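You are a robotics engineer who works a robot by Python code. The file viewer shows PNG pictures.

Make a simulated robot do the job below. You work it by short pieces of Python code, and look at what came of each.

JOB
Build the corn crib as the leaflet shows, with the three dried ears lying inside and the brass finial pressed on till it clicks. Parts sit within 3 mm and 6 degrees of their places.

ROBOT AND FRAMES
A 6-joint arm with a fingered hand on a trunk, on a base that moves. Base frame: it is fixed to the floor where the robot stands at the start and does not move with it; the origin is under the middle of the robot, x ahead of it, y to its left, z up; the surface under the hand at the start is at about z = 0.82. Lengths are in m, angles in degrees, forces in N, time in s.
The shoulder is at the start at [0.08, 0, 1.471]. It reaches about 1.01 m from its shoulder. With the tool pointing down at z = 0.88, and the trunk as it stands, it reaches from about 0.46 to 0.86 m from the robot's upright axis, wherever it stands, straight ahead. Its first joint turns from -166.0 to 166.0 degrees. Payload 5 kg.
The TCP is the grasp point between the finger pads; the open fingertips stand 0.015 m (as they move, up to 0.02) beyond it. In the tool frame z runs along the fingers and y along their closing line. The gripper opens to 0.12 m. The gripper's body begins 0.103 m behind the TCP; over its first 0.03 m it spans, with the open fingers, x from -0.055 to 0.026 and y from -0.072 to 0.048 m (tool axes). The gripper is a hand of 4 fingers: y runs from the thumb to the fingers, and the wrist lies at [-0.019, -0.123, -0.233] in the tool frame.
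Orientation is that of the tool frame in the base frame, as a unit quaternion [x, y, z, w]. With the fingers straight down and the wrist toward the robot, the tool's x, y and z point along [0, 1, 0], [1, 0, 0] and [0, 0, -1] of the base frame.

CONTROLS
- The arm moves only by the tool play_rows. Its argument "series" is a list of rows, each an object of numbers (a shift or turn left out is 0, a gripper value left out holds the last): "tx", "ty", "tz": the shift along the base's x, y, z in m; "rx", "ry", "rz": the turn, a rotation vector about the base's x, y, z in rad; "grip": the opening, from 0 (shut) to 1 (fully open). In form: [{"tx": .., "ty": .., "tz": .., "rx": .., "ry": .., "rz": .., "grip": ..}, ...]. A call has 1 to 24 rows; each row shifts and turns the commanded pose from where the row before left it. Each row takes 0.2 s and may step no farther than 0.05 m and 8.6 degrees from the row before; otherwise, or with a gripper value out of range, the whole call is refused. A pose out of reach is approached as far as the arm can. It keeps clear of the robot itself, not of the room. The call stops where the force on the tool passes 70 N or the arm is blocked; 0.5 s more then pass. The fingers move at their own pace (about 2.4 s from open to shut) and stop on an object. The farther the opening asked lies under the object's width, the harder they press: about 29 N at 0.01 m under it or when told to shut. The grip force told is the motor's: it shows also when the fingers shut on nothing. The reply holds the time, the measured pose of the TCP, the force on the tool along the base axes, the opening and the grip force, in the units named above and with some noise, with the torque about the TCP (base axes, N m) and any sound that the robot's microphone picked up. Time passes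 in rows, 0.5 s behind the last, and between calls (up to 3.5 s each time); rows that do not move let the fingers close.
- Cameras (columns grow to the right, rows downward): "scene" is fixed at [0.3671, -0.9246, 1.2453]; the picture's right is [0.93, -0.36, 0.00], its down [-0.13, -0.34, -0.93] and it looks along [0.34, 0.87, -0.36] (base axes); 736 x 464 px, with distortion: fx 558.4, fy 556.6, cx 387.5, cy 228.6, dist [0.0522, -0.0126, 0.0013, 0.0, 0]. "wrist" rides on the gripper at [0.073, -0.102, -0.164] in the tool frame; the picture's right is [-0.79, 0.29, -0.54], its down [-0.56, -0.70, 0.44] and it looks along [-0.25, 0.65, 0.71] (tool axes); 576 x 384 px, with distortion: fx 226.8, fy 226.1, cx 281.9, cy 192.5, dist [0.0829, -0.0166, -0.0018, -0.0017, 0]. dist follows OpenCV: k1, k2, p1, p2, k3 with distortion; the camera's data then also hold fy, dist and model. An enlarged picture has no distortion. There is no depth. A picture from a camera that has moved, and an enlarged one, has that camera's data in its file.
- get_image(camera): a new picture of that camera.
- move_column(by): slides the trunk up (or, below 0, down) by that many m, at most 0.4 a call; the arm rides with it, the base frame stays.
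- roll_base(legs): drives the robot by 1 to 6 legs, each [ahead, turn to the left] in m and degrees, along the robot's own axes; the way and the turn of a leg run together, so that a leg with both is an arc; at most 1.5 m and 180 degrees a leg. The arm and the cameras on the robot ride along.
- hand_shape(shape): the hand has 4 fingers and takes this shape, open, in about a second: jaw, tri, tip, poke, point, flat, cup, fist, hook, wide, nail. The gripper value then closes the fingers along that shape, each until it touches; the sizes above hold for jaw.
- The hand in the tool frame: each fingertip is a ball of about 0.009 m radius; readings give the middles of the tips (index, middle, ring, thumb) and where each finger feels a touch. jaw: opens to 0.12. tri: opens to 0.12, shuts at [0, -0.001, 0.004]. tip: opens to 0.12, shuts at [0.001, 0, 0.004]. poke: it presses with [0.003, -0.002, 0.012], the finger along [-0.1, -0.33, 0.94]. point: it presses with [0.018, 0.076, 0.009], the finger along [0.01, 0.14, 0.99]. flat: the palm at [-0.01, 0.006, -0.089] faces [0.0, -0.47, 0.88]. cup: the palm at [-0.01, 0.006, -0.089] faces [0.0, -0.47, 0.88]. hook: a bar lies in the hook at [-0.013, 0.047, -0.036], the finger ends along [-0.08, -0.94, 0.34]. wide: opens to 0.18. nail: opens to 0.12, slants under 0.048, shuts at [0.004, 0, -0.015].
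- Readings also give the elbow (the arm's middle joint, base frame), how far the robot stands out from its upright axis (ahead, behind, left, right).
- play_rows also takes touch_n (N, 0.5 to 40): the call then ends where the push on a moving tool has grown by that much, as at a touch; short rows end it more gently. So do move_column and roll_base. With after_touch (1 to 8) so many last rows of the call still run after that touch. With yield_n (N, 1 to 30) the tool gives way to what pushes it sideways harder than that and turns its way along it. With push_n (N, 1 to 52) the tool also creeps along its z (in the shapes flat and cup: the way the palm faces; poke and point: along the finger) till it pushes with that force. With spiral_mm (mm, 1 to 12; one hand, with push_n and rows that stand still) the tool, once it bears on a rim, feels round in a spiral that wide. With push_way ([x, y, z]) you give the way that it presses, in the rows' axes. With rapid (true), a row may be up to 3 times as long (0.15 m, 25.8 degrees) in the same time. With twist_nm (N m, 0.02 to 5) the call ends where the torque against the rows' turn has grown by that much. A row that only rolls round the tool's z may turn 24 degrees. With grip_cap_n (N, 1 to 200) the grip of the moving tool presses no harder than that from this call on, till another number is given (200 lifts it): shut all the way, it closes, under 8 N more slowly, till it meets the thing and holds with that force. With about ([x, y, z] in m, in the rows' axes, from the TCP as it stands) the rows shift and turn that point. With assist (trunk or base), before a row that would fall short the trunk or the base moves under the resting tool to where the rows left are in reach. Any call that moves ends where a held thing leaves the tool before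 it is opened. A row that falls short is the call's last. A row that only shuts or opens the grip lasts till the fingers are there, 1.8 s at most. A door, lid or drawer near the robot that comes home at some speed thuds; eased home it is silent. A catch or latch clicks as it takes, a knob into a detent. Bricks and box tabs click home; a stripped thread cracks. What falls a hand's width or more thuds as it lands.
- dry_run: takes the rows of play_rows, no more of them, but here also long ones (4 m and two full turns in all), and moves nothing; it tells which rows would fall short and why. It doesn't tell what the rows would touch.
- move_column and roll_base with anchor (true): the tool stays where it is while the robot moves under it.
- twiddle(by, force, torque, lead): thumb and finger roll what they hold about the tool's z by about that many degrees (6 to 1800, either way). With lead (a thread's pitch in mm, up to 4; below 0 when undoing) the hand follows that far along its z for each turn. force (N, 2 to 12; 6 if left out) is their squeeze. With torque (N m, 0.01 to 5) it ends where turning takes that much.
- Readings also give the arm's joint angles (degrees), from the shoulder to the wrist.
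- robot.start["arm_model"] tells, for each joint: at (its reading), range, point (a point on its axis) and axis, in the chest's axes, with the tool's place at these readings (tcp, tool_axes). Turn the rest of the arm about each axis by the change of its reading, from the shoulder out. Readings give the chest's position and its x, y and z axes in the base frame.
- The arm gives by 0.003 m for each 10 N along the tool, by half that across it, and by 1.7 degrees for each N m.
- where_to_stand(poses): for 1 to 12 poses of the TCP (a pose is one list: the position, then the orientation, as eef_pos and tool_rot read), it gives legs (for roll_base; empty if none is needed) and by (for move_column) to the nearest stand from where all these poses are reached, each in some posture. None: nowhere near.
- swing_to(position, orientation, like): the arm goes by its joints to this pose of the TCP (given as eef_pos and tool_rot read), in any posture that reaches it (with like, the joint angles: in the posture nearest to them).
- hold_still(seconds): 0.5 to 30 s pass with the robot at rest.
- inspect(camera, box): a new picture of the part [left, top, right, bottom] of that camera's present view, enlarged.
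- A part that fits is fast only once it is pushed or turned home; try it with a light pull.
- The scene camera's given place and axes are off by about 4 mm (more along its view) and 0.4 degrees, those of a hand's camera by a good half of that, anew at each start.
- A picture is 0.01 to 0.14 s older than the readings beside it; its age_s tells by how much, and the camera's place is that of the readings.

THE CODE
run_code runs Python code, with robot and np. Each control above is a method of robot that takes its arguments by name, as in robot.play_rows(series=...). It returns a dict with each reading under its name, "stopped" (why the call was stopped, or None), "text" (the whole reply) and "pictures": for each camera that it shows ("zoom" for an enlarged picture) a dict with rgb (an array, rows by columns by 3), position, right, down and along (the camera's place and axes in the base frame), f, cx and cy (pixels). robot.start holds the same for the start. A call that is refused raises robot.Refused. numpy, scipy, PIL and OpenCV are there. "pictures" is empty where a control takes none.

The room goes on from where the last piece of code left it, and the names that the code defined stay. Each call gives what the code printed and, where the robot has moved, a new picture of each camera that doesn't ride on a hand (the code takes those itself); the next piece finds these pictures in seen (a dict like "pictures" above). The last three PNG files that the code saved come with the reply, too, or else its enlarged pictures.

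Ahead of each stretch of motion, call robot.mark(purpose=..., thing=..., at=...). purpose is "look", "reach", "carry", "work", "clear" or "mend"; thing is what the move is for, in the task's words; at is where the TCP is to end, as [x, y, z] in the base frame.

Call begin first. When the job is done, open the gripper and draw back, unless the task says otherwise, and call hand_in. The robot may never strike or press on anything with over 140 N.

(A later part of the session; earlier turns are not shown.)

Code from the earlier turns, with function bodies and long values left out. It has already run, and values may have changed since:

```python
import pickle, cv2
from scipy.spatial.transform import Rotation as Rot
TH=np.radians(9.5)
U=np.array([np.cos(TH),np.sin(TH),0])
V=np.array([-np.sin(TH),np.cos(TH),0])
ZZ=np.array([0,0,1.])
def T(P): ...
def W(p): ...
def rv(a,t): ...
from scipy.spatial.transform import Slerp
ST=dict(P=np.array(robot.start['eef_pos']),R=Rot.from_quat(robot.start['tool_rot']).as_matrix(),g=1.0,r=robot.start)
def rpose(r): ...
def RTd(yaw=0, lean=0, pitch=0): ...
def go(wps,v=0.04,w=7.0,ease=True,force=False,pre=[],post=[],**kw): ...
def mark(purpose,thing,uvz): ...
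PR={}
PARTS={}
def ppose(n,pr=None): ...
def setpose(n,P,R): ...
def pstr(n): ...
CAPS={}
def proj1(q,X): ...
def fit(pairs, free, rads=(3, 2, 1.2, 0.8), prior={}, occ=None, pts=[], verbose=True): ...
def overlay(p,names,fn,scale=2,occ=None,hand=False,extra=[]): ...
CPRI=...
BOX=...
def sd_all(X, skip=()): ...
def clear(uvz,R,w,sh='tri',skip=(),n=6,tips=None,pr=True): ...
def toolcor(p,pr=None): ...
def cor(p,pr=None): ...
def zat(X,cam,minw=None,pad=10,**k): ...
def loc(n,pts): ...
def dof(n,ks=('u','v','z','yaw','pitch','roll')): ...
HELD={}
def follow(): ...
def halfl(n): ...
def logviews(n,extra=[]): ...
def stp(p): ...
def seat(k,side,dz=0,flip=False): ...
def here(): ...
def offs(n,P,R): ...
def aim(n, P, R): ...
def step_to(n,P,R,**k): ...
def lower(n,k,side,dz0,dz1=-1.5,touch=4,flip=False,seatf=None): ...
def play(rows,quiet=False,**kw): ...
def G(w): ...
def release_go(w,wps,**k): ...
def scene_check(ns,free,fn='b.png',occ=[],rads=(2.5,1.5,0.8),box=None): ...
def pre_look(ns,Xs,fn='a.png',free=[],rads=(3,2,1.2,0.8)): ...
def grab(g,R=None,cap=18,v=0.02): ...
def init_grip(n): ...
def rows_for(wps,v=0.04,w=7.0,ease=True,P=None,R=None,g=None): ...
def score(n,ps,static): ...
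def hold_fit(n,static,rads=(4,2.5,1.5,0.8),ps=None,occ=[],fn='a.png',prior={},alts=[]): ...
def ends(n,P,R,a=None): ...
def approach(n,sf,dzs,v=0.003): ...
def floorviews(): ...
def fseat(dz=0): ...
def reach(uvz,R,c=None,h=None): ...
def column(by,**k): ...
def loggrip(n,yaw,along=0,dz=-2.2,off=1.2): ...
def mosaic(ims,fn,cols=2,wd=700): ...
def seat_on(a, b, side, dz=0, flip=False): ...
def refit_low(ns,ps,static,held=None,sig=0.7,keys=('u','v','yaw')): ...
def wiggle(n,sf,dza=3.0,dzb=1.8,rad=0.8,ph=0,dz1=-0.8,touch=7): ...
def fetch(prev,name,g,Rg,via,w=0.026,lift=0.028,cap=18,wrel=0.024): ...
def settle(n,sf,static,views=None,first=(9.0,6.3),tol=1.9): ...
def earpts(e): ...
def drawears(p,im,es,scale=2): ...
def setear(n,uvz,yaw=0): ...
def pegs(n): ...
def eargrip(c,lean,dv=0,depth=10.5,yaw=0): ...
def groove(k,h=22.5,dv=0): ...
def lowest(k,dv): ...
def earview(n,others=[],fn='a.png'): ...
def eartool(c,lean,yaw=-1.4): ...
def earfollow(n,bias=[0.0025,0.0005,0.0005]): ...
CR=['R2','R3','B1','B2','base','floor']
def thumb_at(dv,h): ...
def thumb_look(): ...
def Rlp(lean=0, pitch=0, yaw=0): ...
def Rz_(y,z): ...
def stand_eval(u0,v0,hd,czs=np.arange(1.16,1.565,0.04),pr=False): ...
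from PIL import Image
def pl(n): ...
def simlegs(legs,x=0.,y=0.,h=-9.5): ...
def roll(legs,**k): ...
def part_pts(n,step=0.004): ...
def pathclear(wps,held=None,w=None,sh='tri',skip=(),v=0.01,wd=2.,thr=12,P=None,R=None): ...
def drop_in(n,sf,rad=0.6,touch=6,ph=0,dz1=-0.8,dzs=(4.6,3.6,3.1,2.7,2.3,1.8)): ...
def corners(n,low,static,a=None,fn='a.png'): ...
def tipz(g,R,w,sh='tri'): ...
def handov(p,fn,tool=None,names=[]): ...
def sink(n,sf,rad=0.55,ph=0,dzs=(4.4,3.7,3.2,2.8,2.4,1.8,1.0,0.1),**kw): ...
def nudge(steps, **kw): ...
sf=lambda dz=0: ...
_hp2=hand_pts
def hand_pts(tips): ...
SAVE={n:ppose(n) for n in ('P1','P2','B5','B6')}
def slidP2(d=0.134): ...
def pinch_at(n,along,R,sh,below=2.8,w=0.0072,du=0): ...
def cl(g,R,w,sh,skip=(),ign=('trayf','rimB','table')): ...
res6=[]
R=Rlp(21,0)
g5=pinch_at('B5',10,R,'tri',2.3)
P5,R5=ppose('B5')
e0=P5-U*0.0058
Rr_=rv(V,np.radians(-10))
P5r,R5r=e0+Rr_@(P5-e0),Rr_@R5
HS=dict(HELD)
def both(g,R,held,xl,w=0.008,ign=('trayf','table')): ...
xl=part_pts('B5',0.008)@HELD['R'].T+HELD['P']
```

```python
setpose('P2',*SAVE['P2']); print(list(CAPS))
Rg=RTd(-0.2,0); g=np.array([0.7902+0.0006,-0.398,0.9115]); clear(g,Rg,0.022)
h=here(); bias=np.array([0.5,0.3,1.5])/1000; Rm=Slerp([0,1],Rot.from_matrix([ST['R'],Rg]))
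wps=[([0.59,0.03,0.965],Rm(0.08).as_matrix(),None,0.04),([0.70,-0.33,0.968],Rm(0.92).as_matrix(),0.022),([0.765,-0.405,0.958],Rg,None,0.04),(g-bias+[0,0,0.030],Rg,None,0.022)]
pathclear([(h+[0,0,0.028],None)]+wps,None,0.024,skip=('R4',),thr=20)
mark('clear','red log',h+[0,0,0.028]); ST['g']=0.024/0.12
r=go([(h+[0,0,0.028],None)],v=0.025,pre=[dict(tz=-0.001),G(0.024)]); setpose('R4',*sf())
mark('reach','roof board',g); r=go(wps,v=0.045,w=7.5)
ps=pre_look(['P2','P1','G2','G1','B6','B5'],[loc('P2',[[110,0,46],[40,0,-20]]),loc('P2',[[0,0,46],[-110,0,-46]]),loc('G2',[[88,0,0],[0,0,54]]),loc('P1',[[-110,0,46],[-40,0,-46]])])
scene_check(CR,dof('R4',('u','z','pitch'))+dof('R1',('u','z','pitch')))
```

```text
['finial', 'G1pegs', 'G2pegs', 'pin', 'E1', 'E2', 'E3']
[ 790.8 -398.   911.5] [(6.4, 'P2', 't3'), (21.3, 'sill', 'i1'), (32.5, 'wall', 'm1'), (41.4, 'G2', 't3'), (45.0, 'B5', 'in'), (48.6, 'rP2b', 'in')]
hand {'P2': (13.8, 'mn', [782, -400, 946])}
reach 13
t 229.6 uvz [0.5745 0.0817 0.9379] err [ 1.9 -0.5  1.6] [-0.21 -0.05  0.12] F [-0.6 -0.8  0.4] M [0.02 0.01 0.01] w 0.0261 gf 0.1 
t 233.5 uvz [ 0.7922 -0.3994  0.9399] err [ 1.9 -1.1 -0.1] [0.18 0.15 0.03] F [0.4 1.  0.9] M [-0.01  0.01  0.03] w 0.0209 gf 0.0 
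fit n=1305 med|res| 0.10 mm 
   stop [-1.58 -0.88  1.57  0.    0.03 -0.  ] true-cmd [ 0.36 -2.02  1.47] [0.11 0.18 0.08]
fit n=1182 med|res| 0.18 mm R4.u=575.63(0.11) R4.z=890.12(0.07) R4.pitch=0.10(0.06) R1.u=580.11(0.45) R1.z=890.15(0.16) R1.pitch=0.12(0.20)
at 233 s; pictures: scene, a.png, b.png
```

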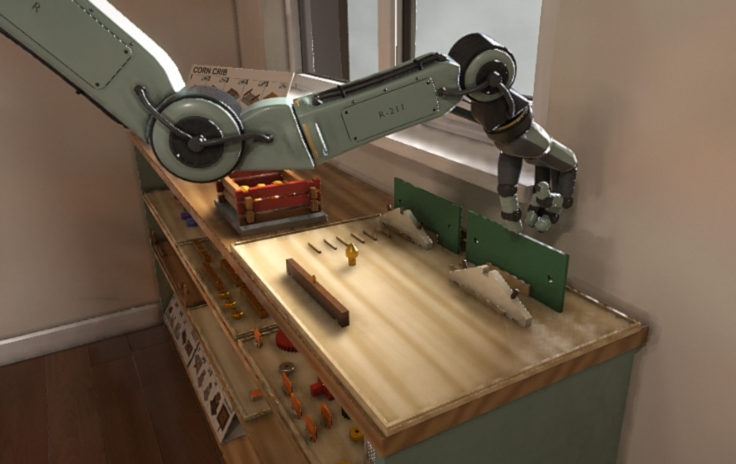

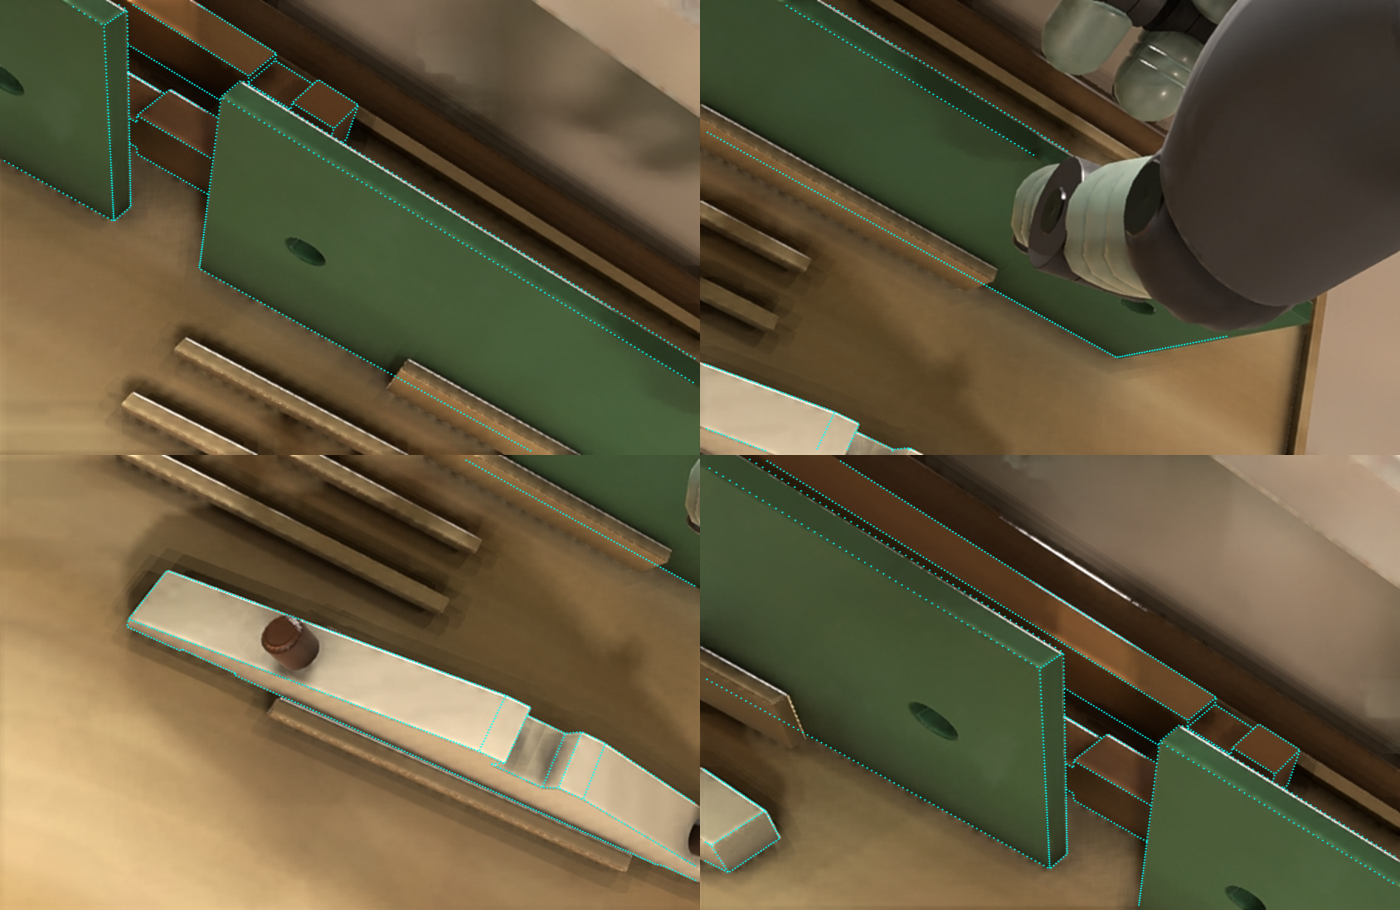

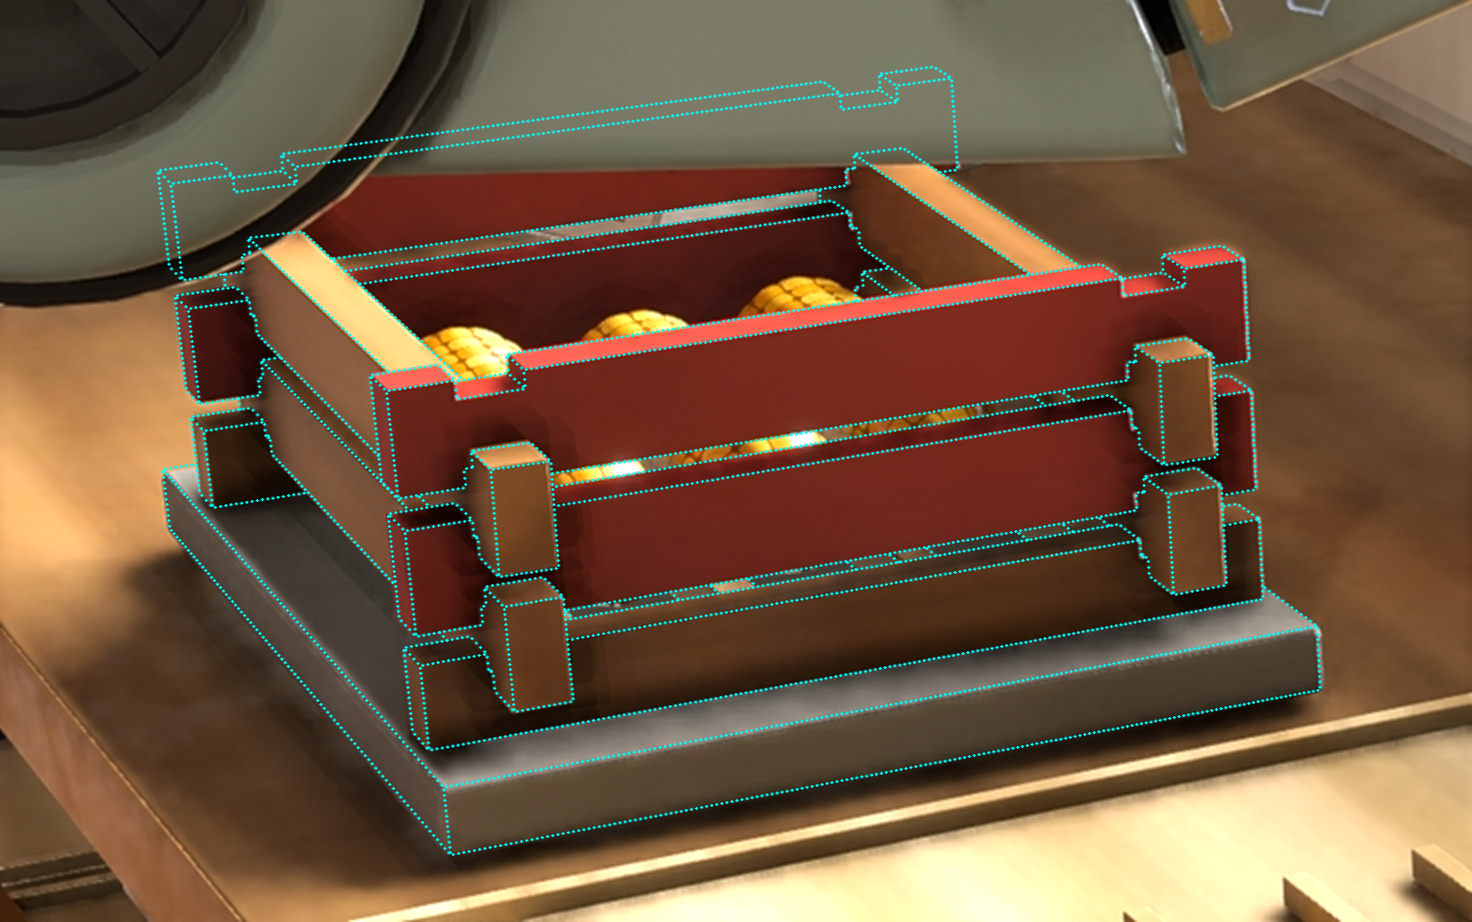

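```python
pq=[zat(np.vstack([loc('B6',[[-105,0,22],[-60,0,0]]),loc('B5',[[60,0,0],[90,0,22]])]),'wrist',minw=110,n=4),zat(loc('B6',[[-60,0,22],[105,0,22]]),'wrist',minw=130,n=4)]
sk=stp(pq[0]); fr=['B5.u','B5.v','B6.u','B6.v','B6.yaw','P1.u','P1.v','P2.u','P2.v','P2.yaw','P2.roll']
fit([(x,['P2','P1','G2','G1','B6','B5']) for x in pq+ps],sk+fr,rads=(1.5,0.8),prior={**{k:CPRI[k] for k in sk},**{k:(PR[k],0.7) for k in fr}})
def boxov(p,bx,im=None):
    im=np.ascontiguousarray(cv2.resize(p['rgb'],None,fx=2,fy=2,interpolation=cv2.INTER_CUBIC)) if im is None else np.ascontiguousarray(im); q=cor(p)
    for b in bx:
        b=BOX[b] if isinstance(b,str) else b; c=np.array([[x,y,z] for x in b[0:2] for y in b[2:4] for z in b[4:6]],float)
        for i in range(8):
            for j in range(i):
                if (c[i]!=c[j]).sum()==1:
                    X=np.array([W(x/1000) for x in np.linspace(c[i],c[j],max(4,int(np.linalg.norm(c[i]-c[j])/2.5)))]); D=X-q['position']; X=X[D@q['along']>0.4*np.linalg.norm(D,axis=1)]
                    if len(X):
                        for a in proj1(q,X)*2: 
                            if abs(a).max()<5000: cv2.circle(im,(int(a[0]),int(a[1])),1,(255,0,255),-1)
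    return im
pw=zat(np.array([W([0.832,-0.355,0.95]),W([0.832,-0.2,0.981]),W([0.88,-0.355,0.981]),W([0.79,-0.27,0.83])]),'wrist',n=3)
Image.fromarray(boxov(pw,['sill','rP2a','rP2b','rXa','rXb','rimB'])).save('a.png')
P,R=rpose(r); p=zat([P+[0,0,-0.02],P+[0.07,0,0.14],W([0.832,-0.355,0.95]),P+[-0.1,0,0.2]],'scene',pad=8,n=4); handov(p,'b.png',toolcor(ps[0]),['P2'])
Image.fromarray(boxov(p,['sill'],np.array(Image.open('b.png')))).save('b.png')
```

```text
fit n=2006 med|res| 0.10 mm B5.u=813.53(0.09) B5.v=-310.46(0.11) B6.u=842.06(0.14) B6.v=-164.09(0.10) B6.yaw=89.80(0.07) P1.u=791.14(0.09) P1.v=-131.61(0.10) P2.u=790.01(0.08) P2.v=-375.77(0.11) P2.yaw=89.70(0.06) P2.roll=-0.23(0.10)
at 233 s; pictures: a.png, b.png
```

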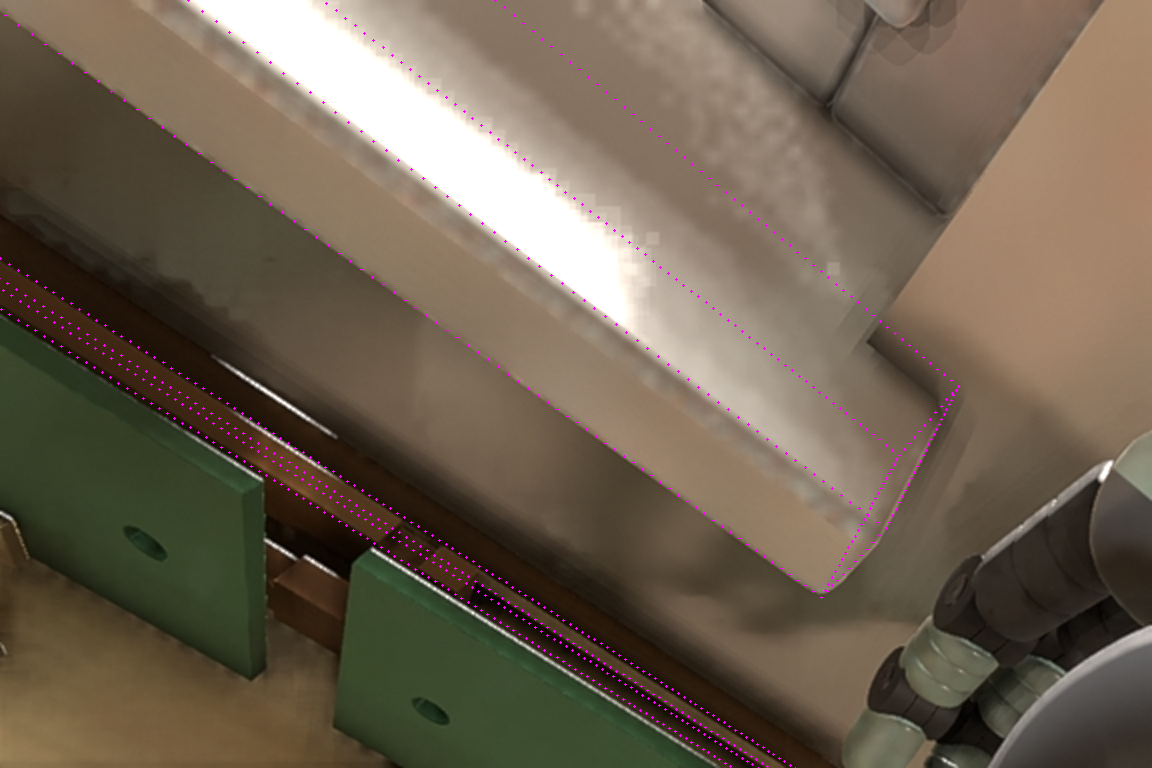

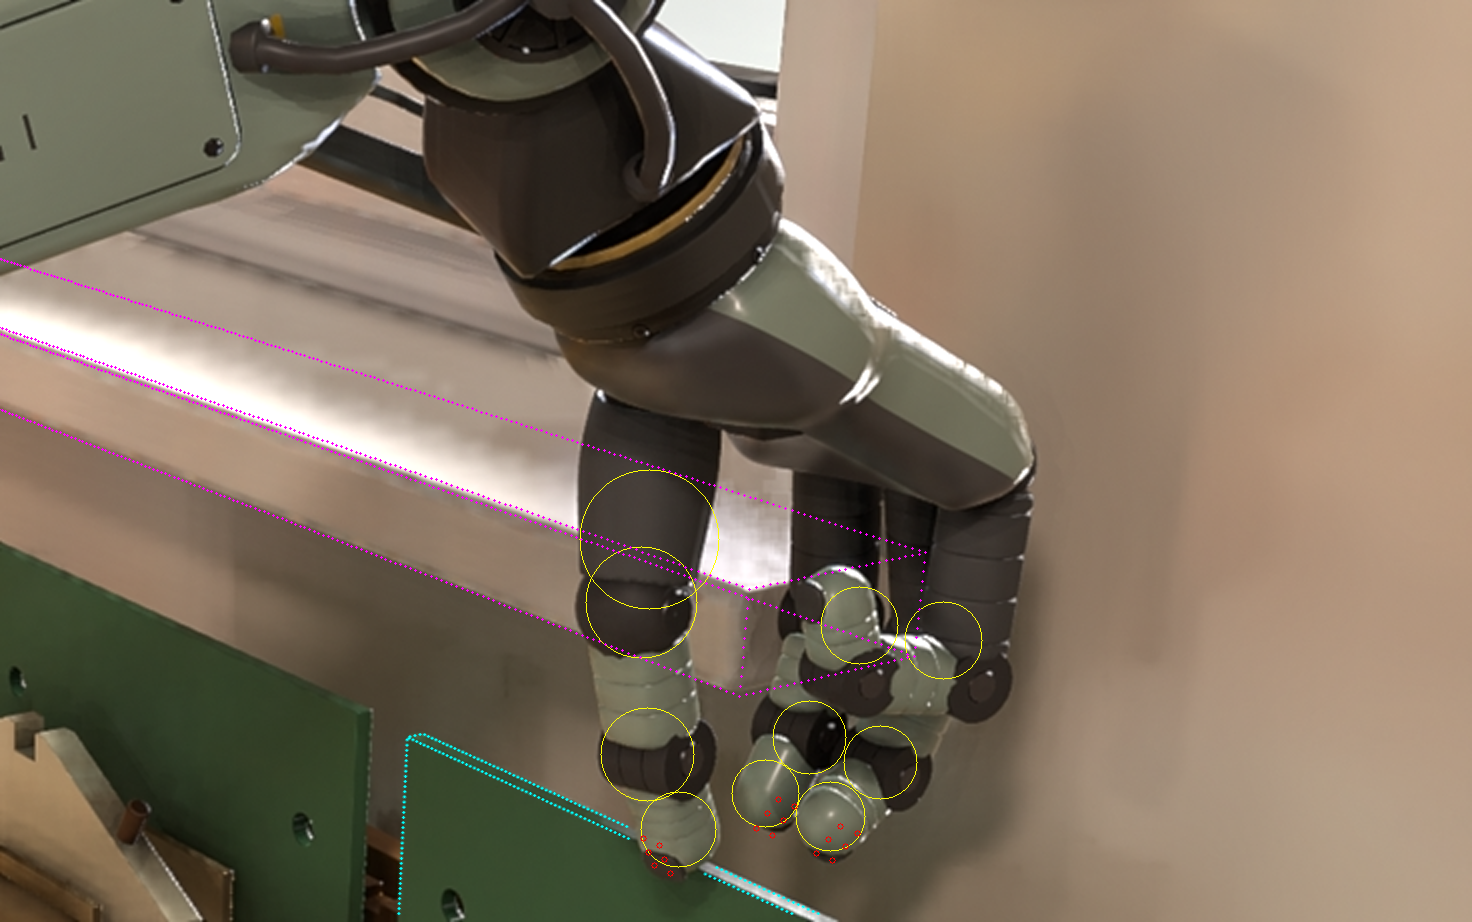

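```python
SAVE.update({n:ppose(n) for n in ('P1','P2','B5','B6')})
g=np.array([0.7904,-0.398,0.9115]); b=np.array([0.4,-1.5,1.3])/1000
r=go([(g-b+[0,0,0.008],Rg,None,0.015),(g-b,Rg,None,0.007)],post=[dict(grip=0.0),{},{}],grip_cap_n=18)
print(r['fingertips'])
def boardviews(n):
    ps=[]
    for a,b_ in ((-110,-50),(50,110)):
        X=loc(n,[[x,0,z] for x in (a,b_) for z in (-46,46)]); ps+=[zat(X,'wrist',minw=150),zat(X,'scene')]
    return [p for p in ps if p is not None]
ps=hold_fit('P2',['G2','P1'],ps=boardviews('P2'),rads=(3,2,1.2,0.8))
```

```text
t 236.5 uvz [ 0.7915 -0.3969  0.9104] err [ 1.5 -0.4  0.2] [0.09 0.07 0.03] F [ 0.2 -0.   0.3] M [-0.    0.03 -0.05] w 0.0 gf 18.3 
    touch: [[0.0102, 0.0026, 0.0054], [-0.0121, 0.0038, 0.0044], -, [0.0004, -0.0024, 0.0037]]
[[0.0109, 0.0093, 0.0049], [-0.0118, 0.0106, 0.0048], [-0.0334, -0.008, -0.074], [-0.0001, -0.0095, 0.0037]]
score (np.float64(0.87), np.float64(0.92)) P2 u 790.47 v -376.49 z 874.27 yaw 90.08 pitch 0.07 roll 1.09 | stop [-0.7 -1.1  0.8 -0.   0.   0. ] true-cmd [ 0.8 -1.5  1. ]
in hand [21.4821 -0.3003 36.9646] [-179.03   -0.11   -0.2 ]
at 237 s; pictures: scene, a.png
```

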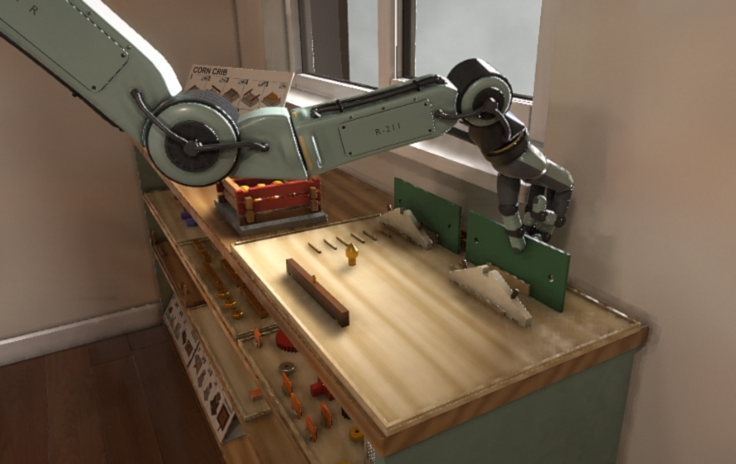

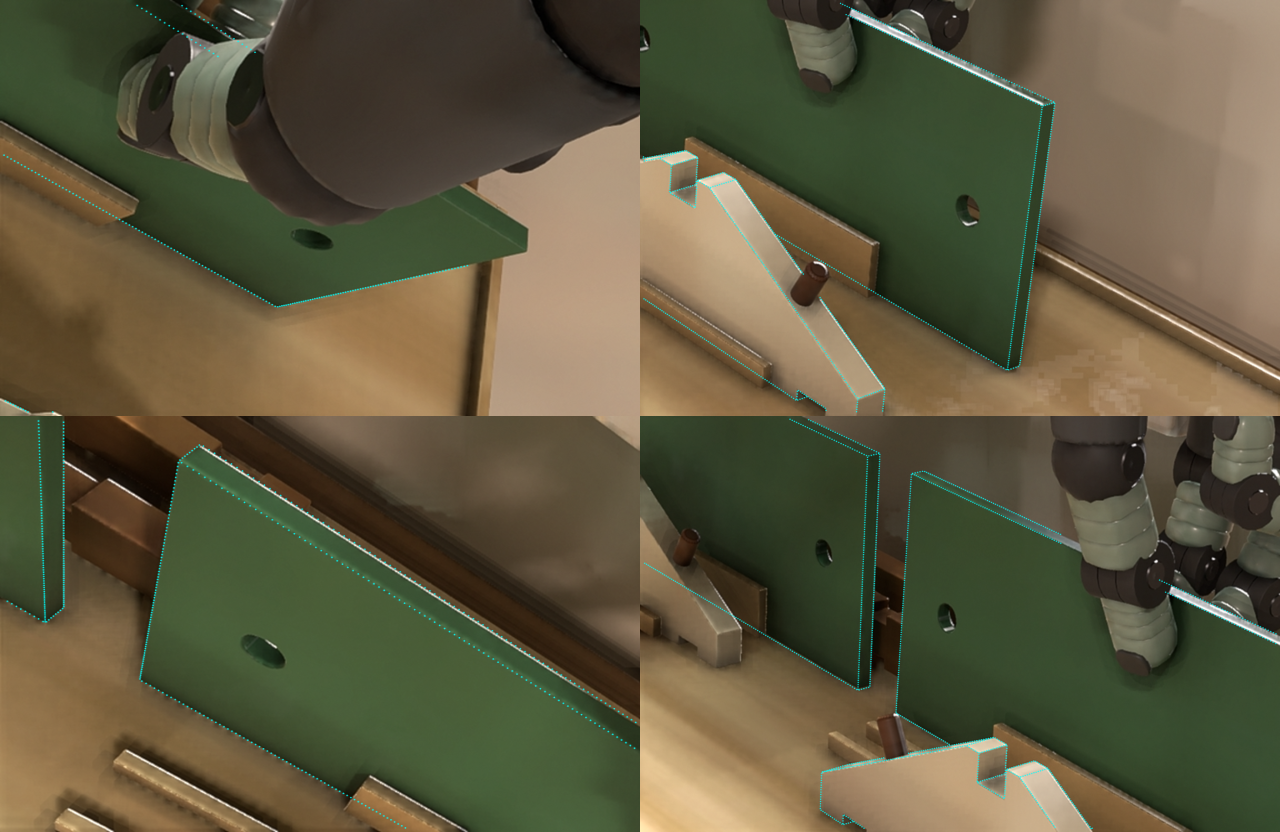

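```python
Pc,Rc=ppose('P2'); e0=loc('P2',[110,0,-46.1])[0]; print(T(e0))
def p2at(d,lift,a):
    dR=rv(U,np.radians(-a)); return e0+W([-0.004*d,-d,lift])+dR@(Pc-e0),dR@Rc
w1=aim('P2',*p2at(0.004,0.0025,1.2)); w2=aim('P2',*p2at(0.04,0.003,2.4)); w3=aim('P2',*p2at(0.130,0.003,2.4)); w4=aim('P2',*p2at(0.132,0.0002,2.33))
print(w3[0],reach(*w3)); mark('carry','roof board',w4[0])
r=go([w1+(None,0.005),w2+(None,0.018),w3+(None,0.022),w4+(None,0.003)],w=2); follow()
ps=hold_fit('P2',['G2'],ps=boardviews('P2'),rads=(3,2,1.2,0.8))
print(np.round(T(loc('P2',[110,0,-46.1])[0])*1000,1),np.round(T(loc('P2',[-57,0,-46.1])[0])*1000,1))
```

```text
[ 0.7894 -0.2665  0.828 ]
[ 0.7895 -0.5229  0.9186] (50, [25, 44, 53, 17, -64, -33])
t 238.9 uvz [ 0.7921 -0.5253  0.9164] err [ 2.6 -0.3  0.8] [-0.18  0.13  0.03] F [-0.1 -0.3 -0.2] M [-0.02 -0.03 -0.04] w 0.0 gf 18.0 
    touch: [[0.0114, 0.0031, 0.0052], [-0.0116, 0.0035, 0.004], -, [0.0005, -0.003, 0.0038]]
Traceback (most recent call last):
  File "code131", line 7, in <module>
    ps=hold_fit('P2',['G2'],ps=boardviews('P2'),rads=(3,2,1.2,0.8))
  File "code38", line 32, in hold_fit
    fit([(p,static) for p in wp],sk,rads=(3,1.8,1.0),prior={k:CPRI[k] for k in sk},occ=[n]+occ,verbose=False)
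    ~~~^^^^^^^^^^^^^^^^^^^^^^^^^^^^^^^^^^^^^^^^^^^^^^^^^^^^^^^^^^^^^^^^^^^^^^^^^^^^^^^^^^^^^^^^^^^^^^^^^^^^^^
ValueError: need at least one array to concatenate
at 239 s; pictures: scene, 1231_zoom.png, 1232_zoom.png, 1233_zoom.png
```

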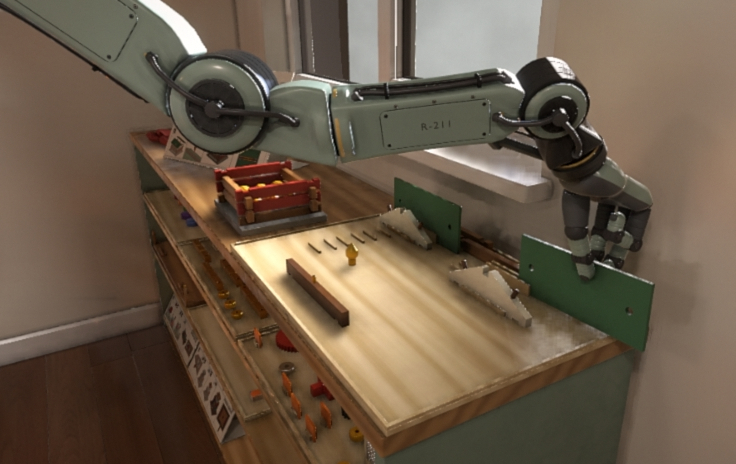

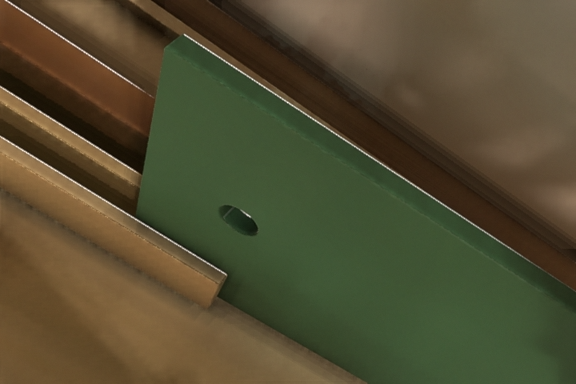

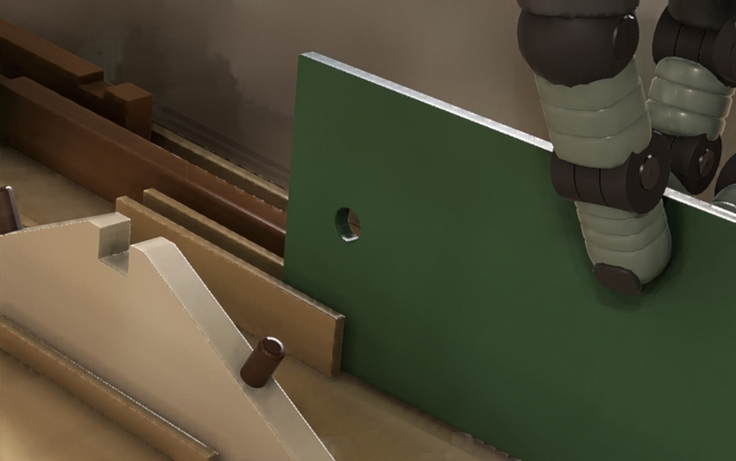

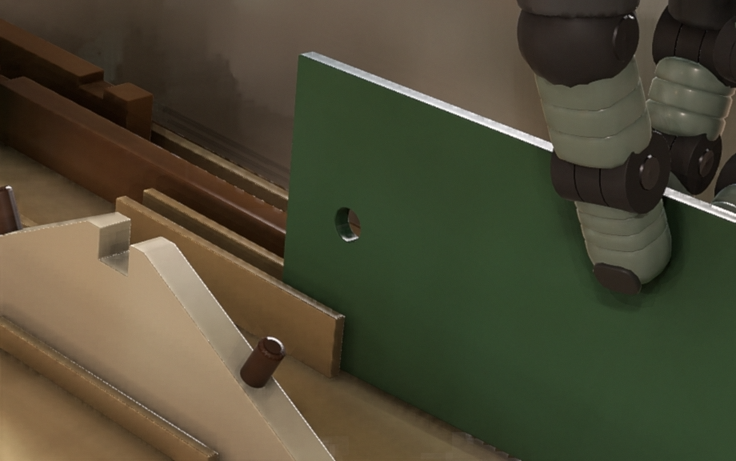

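```python
ps=boardviews('P2')+[zat(loc('G2',[[88,0,0],[-30,0,54]]),'wrist',minw=160),zat(loc('B5',[[-60,0,0],[100,0,22]]),'wrist',minw=160)]
ps=hold_fit('P2',['G2','B5','B6','P1'],ps=ps,rads=(3,2,1.2,0.8))
print(np.round(T(loc('P2',[110,0,-46.1])[0])*1000,1),np.round(T(loc('P2',[-57,0,-46.1])[0])*1000,1))
pw=zat(np.array([W([0.78,-0.43,0.828]),W([0.8,-0.315,0.85]),W([0.82,-0.40,0.85])]),'wrist',n=4); pz=zat(np.array([W([0.78,-0.43,0.828]),W([0.8,-0.315,0.85])]),'scene',n=4)
Image.fromarray(boxov(pw,['rP2a','rP2b'])).save('b.png'); Image.fromarray(boxov(pz,['rP2a','rP2b'])).save('c.png')
```

```text
score (np.float64(0.84), np.float64(0.93)) P2 u 790.00 v -506.88 z 879.78 yaw 89.75 pitch 2.84 roll 1.22 | stop [-2.  -1.4  1.7  0.1 -0.1 -0. ] true-cmd [ 0.6 -1.7  2.5]
in hand [21.4197 -0.1354 37.4495] [-178.75   -0.46    0.09]
[ 789.5 -399.3  828.3] [ 788.8 -566.1  836.6]
at 239 s; pictures: a.png, b.png, c.png
```

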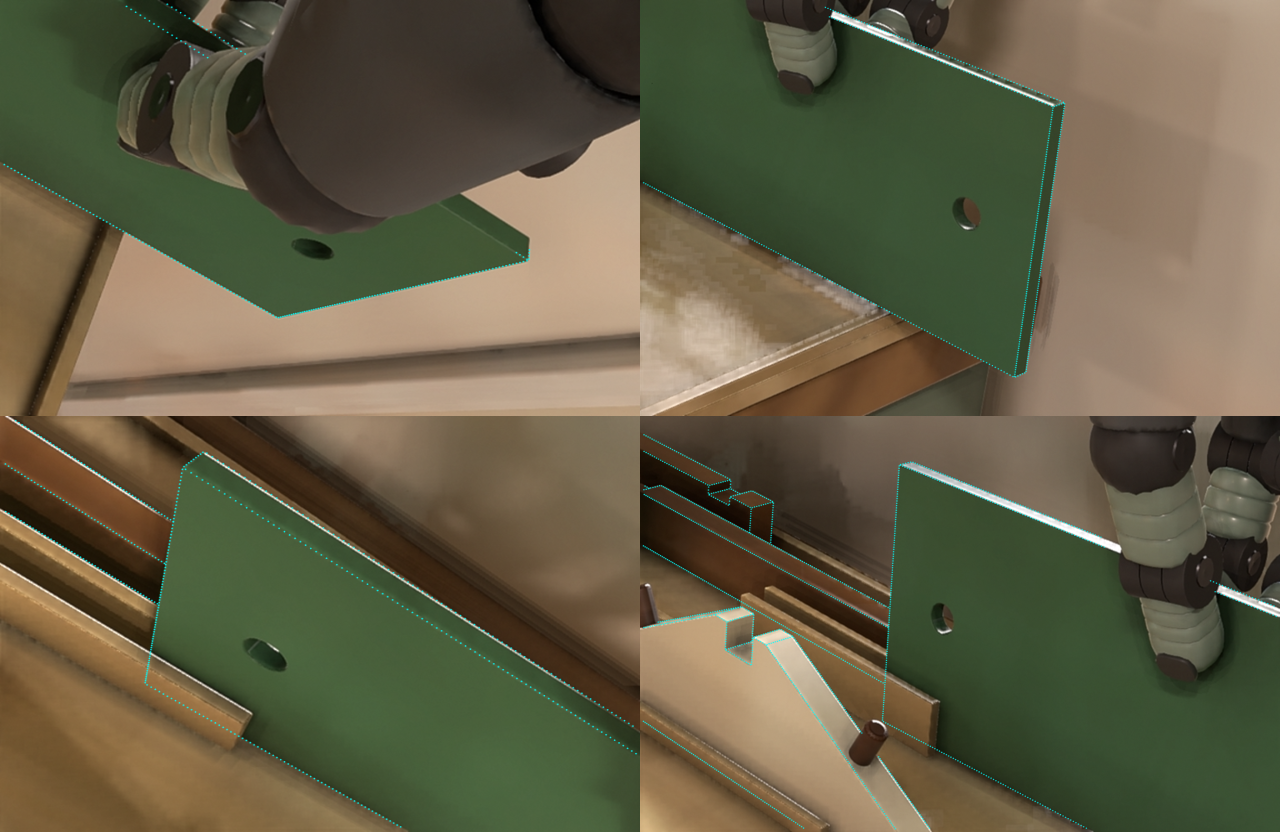

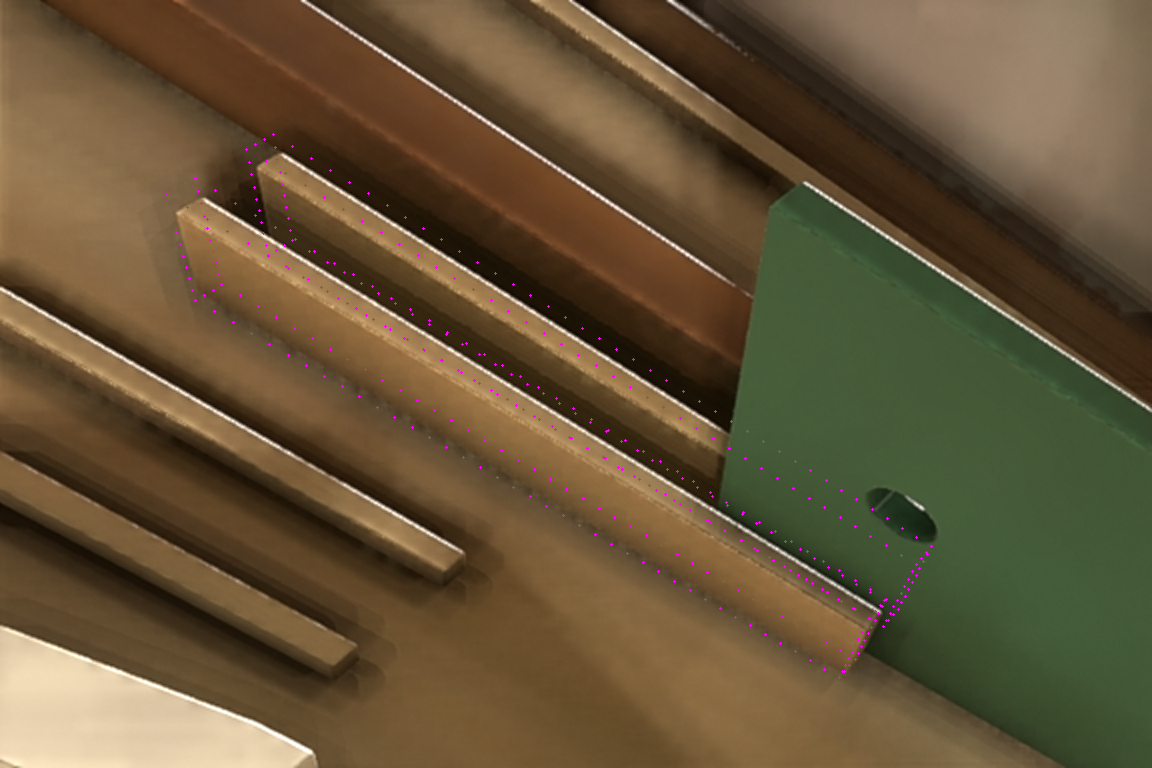

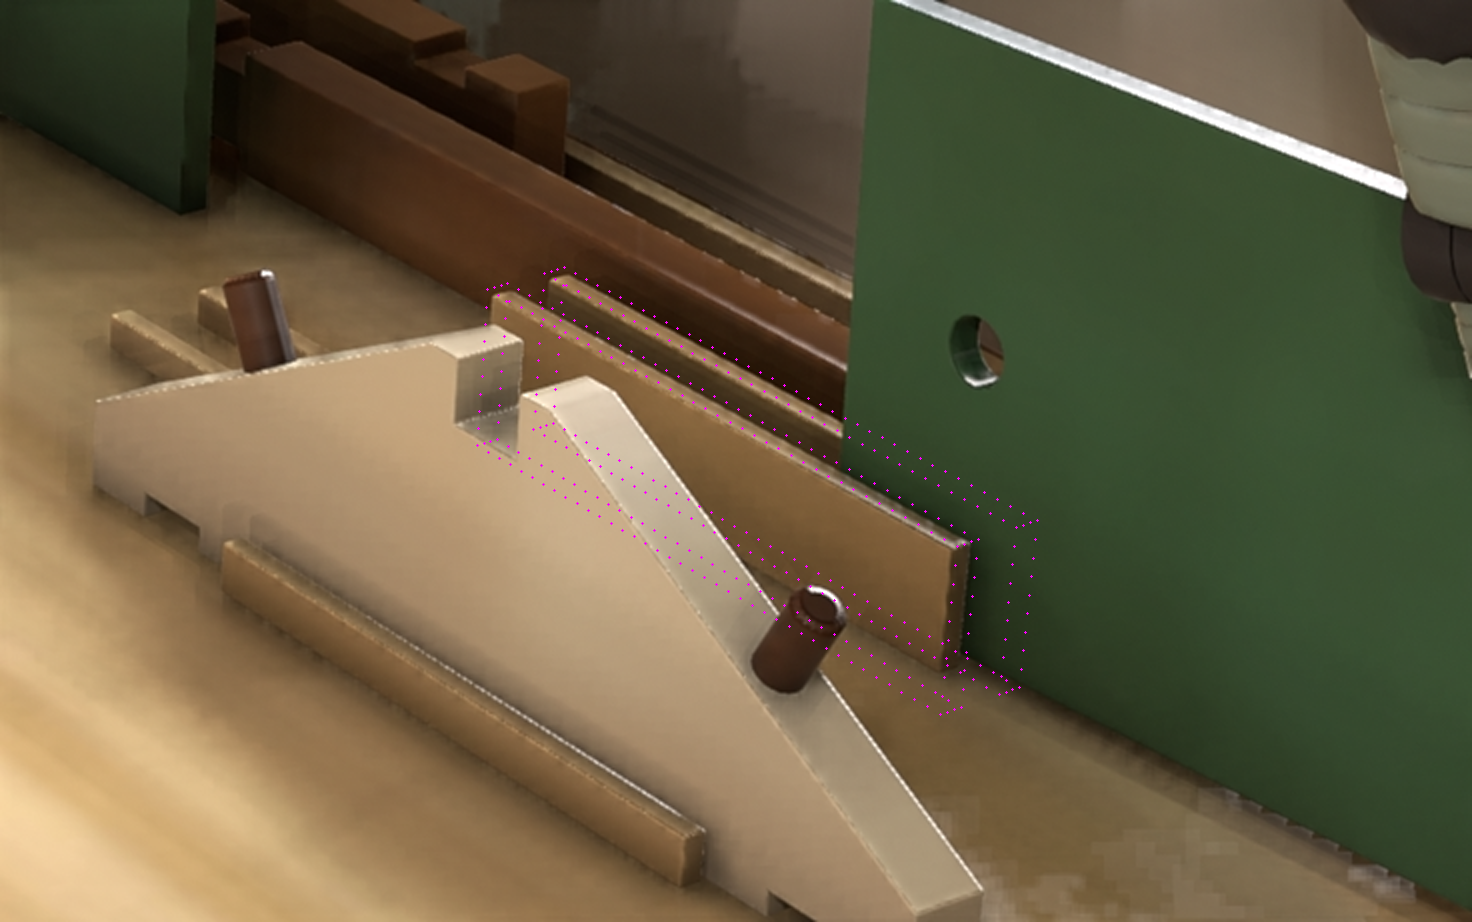

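```python
BOX['rP2a']=(782.3,786.3,-426,-325.5,820,847); BOX['rP2b']=(793.6,797.6,-426,-325.5,820,847); BOX['rP1a']=(783.3,787.3,-182,-81.5,820,847); BOX['rP1b']=(794.6,798.6,-182,-81.5,820,847)
Rt_=rv(U,np.radians(-2.33))@rv(ZZ,TH+np.radians(89.75)); e1=W([0.7901,-0.3993,0.8276]); Pt_=e1-Rt_@np.array([0.110,0,-0.0461])
a=aim('P2',Pt_,Rt_); print(a[0]-here())
mark('clear','roof board',a[0]+[0,0,0.03])
r=go([a],v=0.0015,w=0.7,ease=False,post=[{},G(0.012),G(0.022)]); setpose('P2',Pt_,Rt_); ST['g']=0.022/0.12
ps=boardviews('P2'); sk=stp(ps[0]); fit([(p,['P2']) for p in ps if p['cam']=='scene'],dof('P2',('u','z','pitch','roll','yaw')),rads=(3,1.5,0.8),prior={k:(PR[k],2) for k in dof('P2')}); mosaic([overlay(p,['P2'],None) for p in ps],'a.png')
```

```text
[-0.0011 -0.0008 -0.0018]
t 241.0 uvz [ 0.7895 -0.5254  0.915 ] err [1.2 0.4 1.2] [-0.07 -0.07 -0.09] F [ 0.6 -0.   0.3] M [ 0.01  0.03 -0.03] w 0.0216 gf 0.1 
fit n=400 med|res| 0.11 mm P2.u=787.59(0.13) P2.z=877.84(0.10) P2.pitch=1.80(0.06) P2.roll=-0.37(0.14) P2.yaw=89.62(0.07)
at 241 s; pictures: scene, a.png
```

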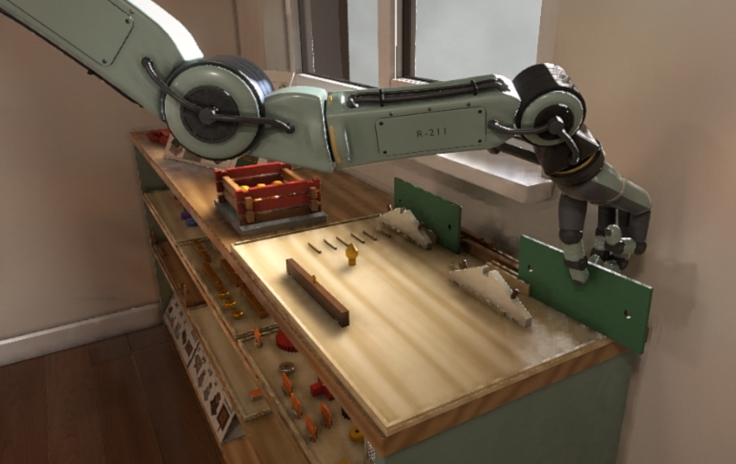

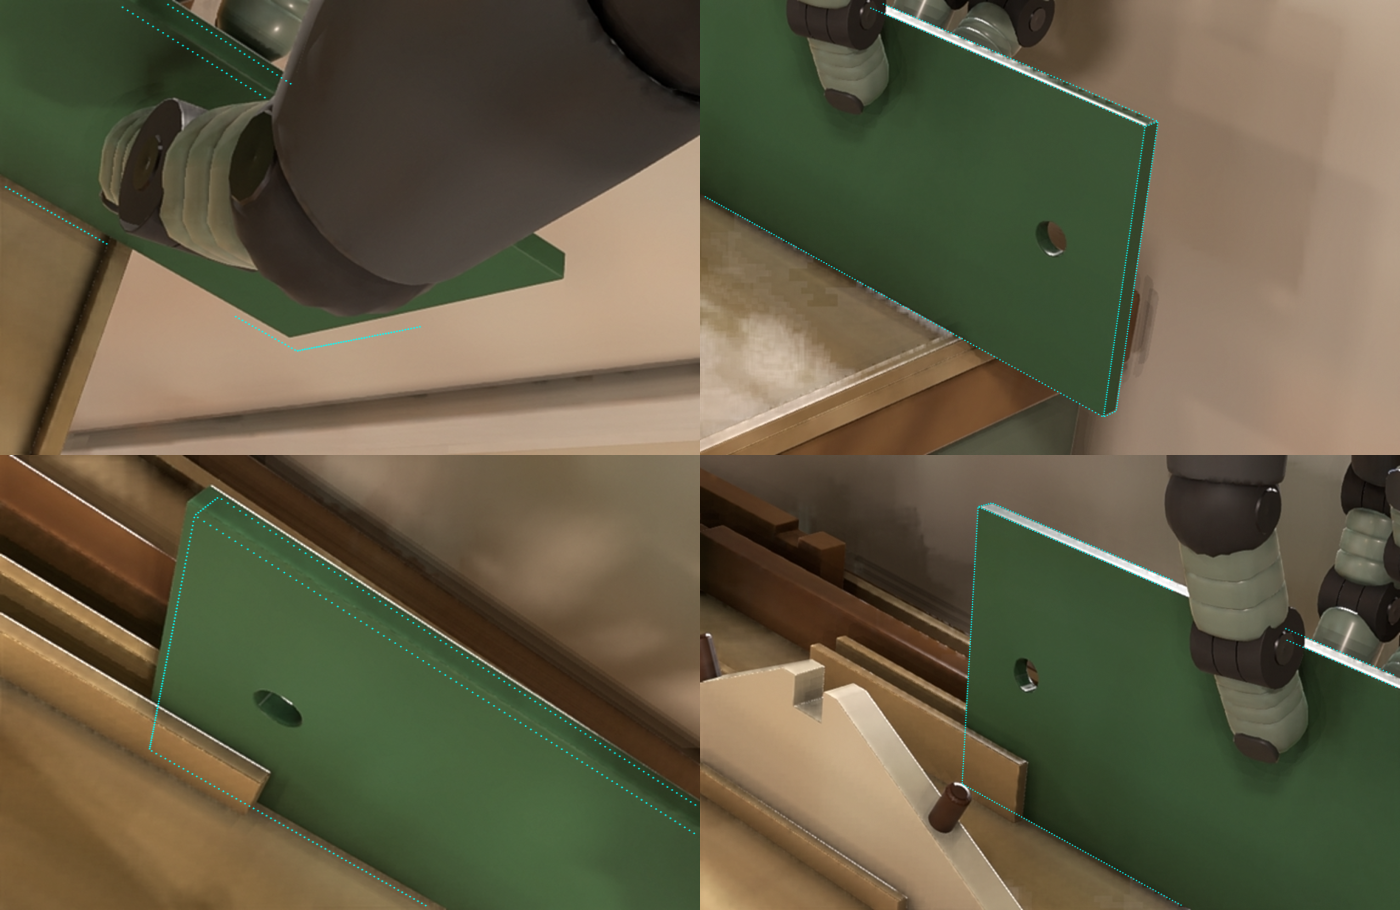

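```python
setpose('P2',Pt_,Rt_); pp=ps+[zat(loc('G2',[[88,0,0],[-30,0,54]]),'wrist',minw=160),zat(loc('B5',[[-60,0,0],[100,0,22]]),'wrist',minw=160)]
fit([(p,['P2','G2','B5','B6']) for p in pp],sk+dof('P2'),rads=(3,2,1.2,0.8),prior={**{k:CPRI[k] for k in sk},**{k:(PR[k],2) for k in dof('P2')}},verbose=False); print(pstr('P2'))
Rg=Rlp(21.5,0); g=pinch_at('B5',8,Rg,'tri',2.2,du=-0.8); print(g,tipz(g,Rg,0.022),tipz(g,Rg,0.0072)); clear(g,Rg,0.021)
for u in (0.775,0.785,0.795,0.803,0.808):
    best=[]
    for z in range(850,890,2):
        for lean in range(18,40,3):
            o=clear([u,g[1],z/1000],Rlp(lean),0.022,pr=False,n=3); best.append((o[0][0],z,lean,o))
    best.sort(key=lambda x:-x[0]); print(u,best[0],[b[:3] for b in best[1:5]])
```

```text
P2 u 788.59 v -506.50 z 877.26 yaw 89.77 pitch 1.76 roll -0.42
[ 0.8112 -0.3023  0.8469] [[ 831.2 -291.3  849.4]
 [ 831.9 -313.8  850.3]
 [ 793.9 -302.3  836.4]] [[ 824.3 -291.3  846.7]
 [ 825.  -313.8  847.6]
 [ 800.8 -302.3  839.1]]
[ 811.2 -302.3  846.9] [(-3.1, 'trayf', 'tn'), (0.9, 'table', 'tn'), (2.2, 'B5', 'i3'), (4.8, 'sill', 'm1'), (9.1, 'rXb', 't2'), (13.2, 'rP2a', 't3')]
0.775 (27.2, 888, 39, [(27.2, 'rXb', 'tn'), (27.3, 'sill', 'm2'), (28.7, 'G2pegs', 't2')]) [(25.2, 886, 39), (24.2, 886, 36), (24.2, 888, 36), (23.7, 884, 36)]
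0.785 (18.5, 878, 39, [(18.5, 'sill', 'm1'), (20.0, 'rP2a', 't3'), (20.0, 'rXb', 't3')]) [(18.1, 876, 39), (18.1, 880, 39), (17.8, 882, 39), (17.6, 884, 39)]
0.795 (13.6, 868, 39, [(13.6, 'trayf', 'tn'), (13.9, 'rP2a', 't3'), (13.9, 'rXb', 't3')]) [(13.3, 868, 36), (13.3, 870, 39), (12.8, 866, 33), (12.2, 866, 36)]
0.803 (9.6, 864, 33, [(9.6, 'B5', 't3'), (9.7, 'sill', 'm1'), (10.8, 'trayf', 'tn')]) [(9.1, 862, 30), (9.0, 866, 36), (8.9, 864, 36), (8.8, 862, 33)]
0.808 (6.0, 858, 27, [(6.0, 'B5', 't3'), (6.0, 'sill', 'm1'), (6.2, 'trayf', 'tn')]) [(5.3, 858, 30), (5.3, 860, 30), (5.3, 862, 30), (4.9, 866, 33)]
at 241 s; pictures: 1266_zoom.png, 1267_zoom.png, 1268_zoom.png
```

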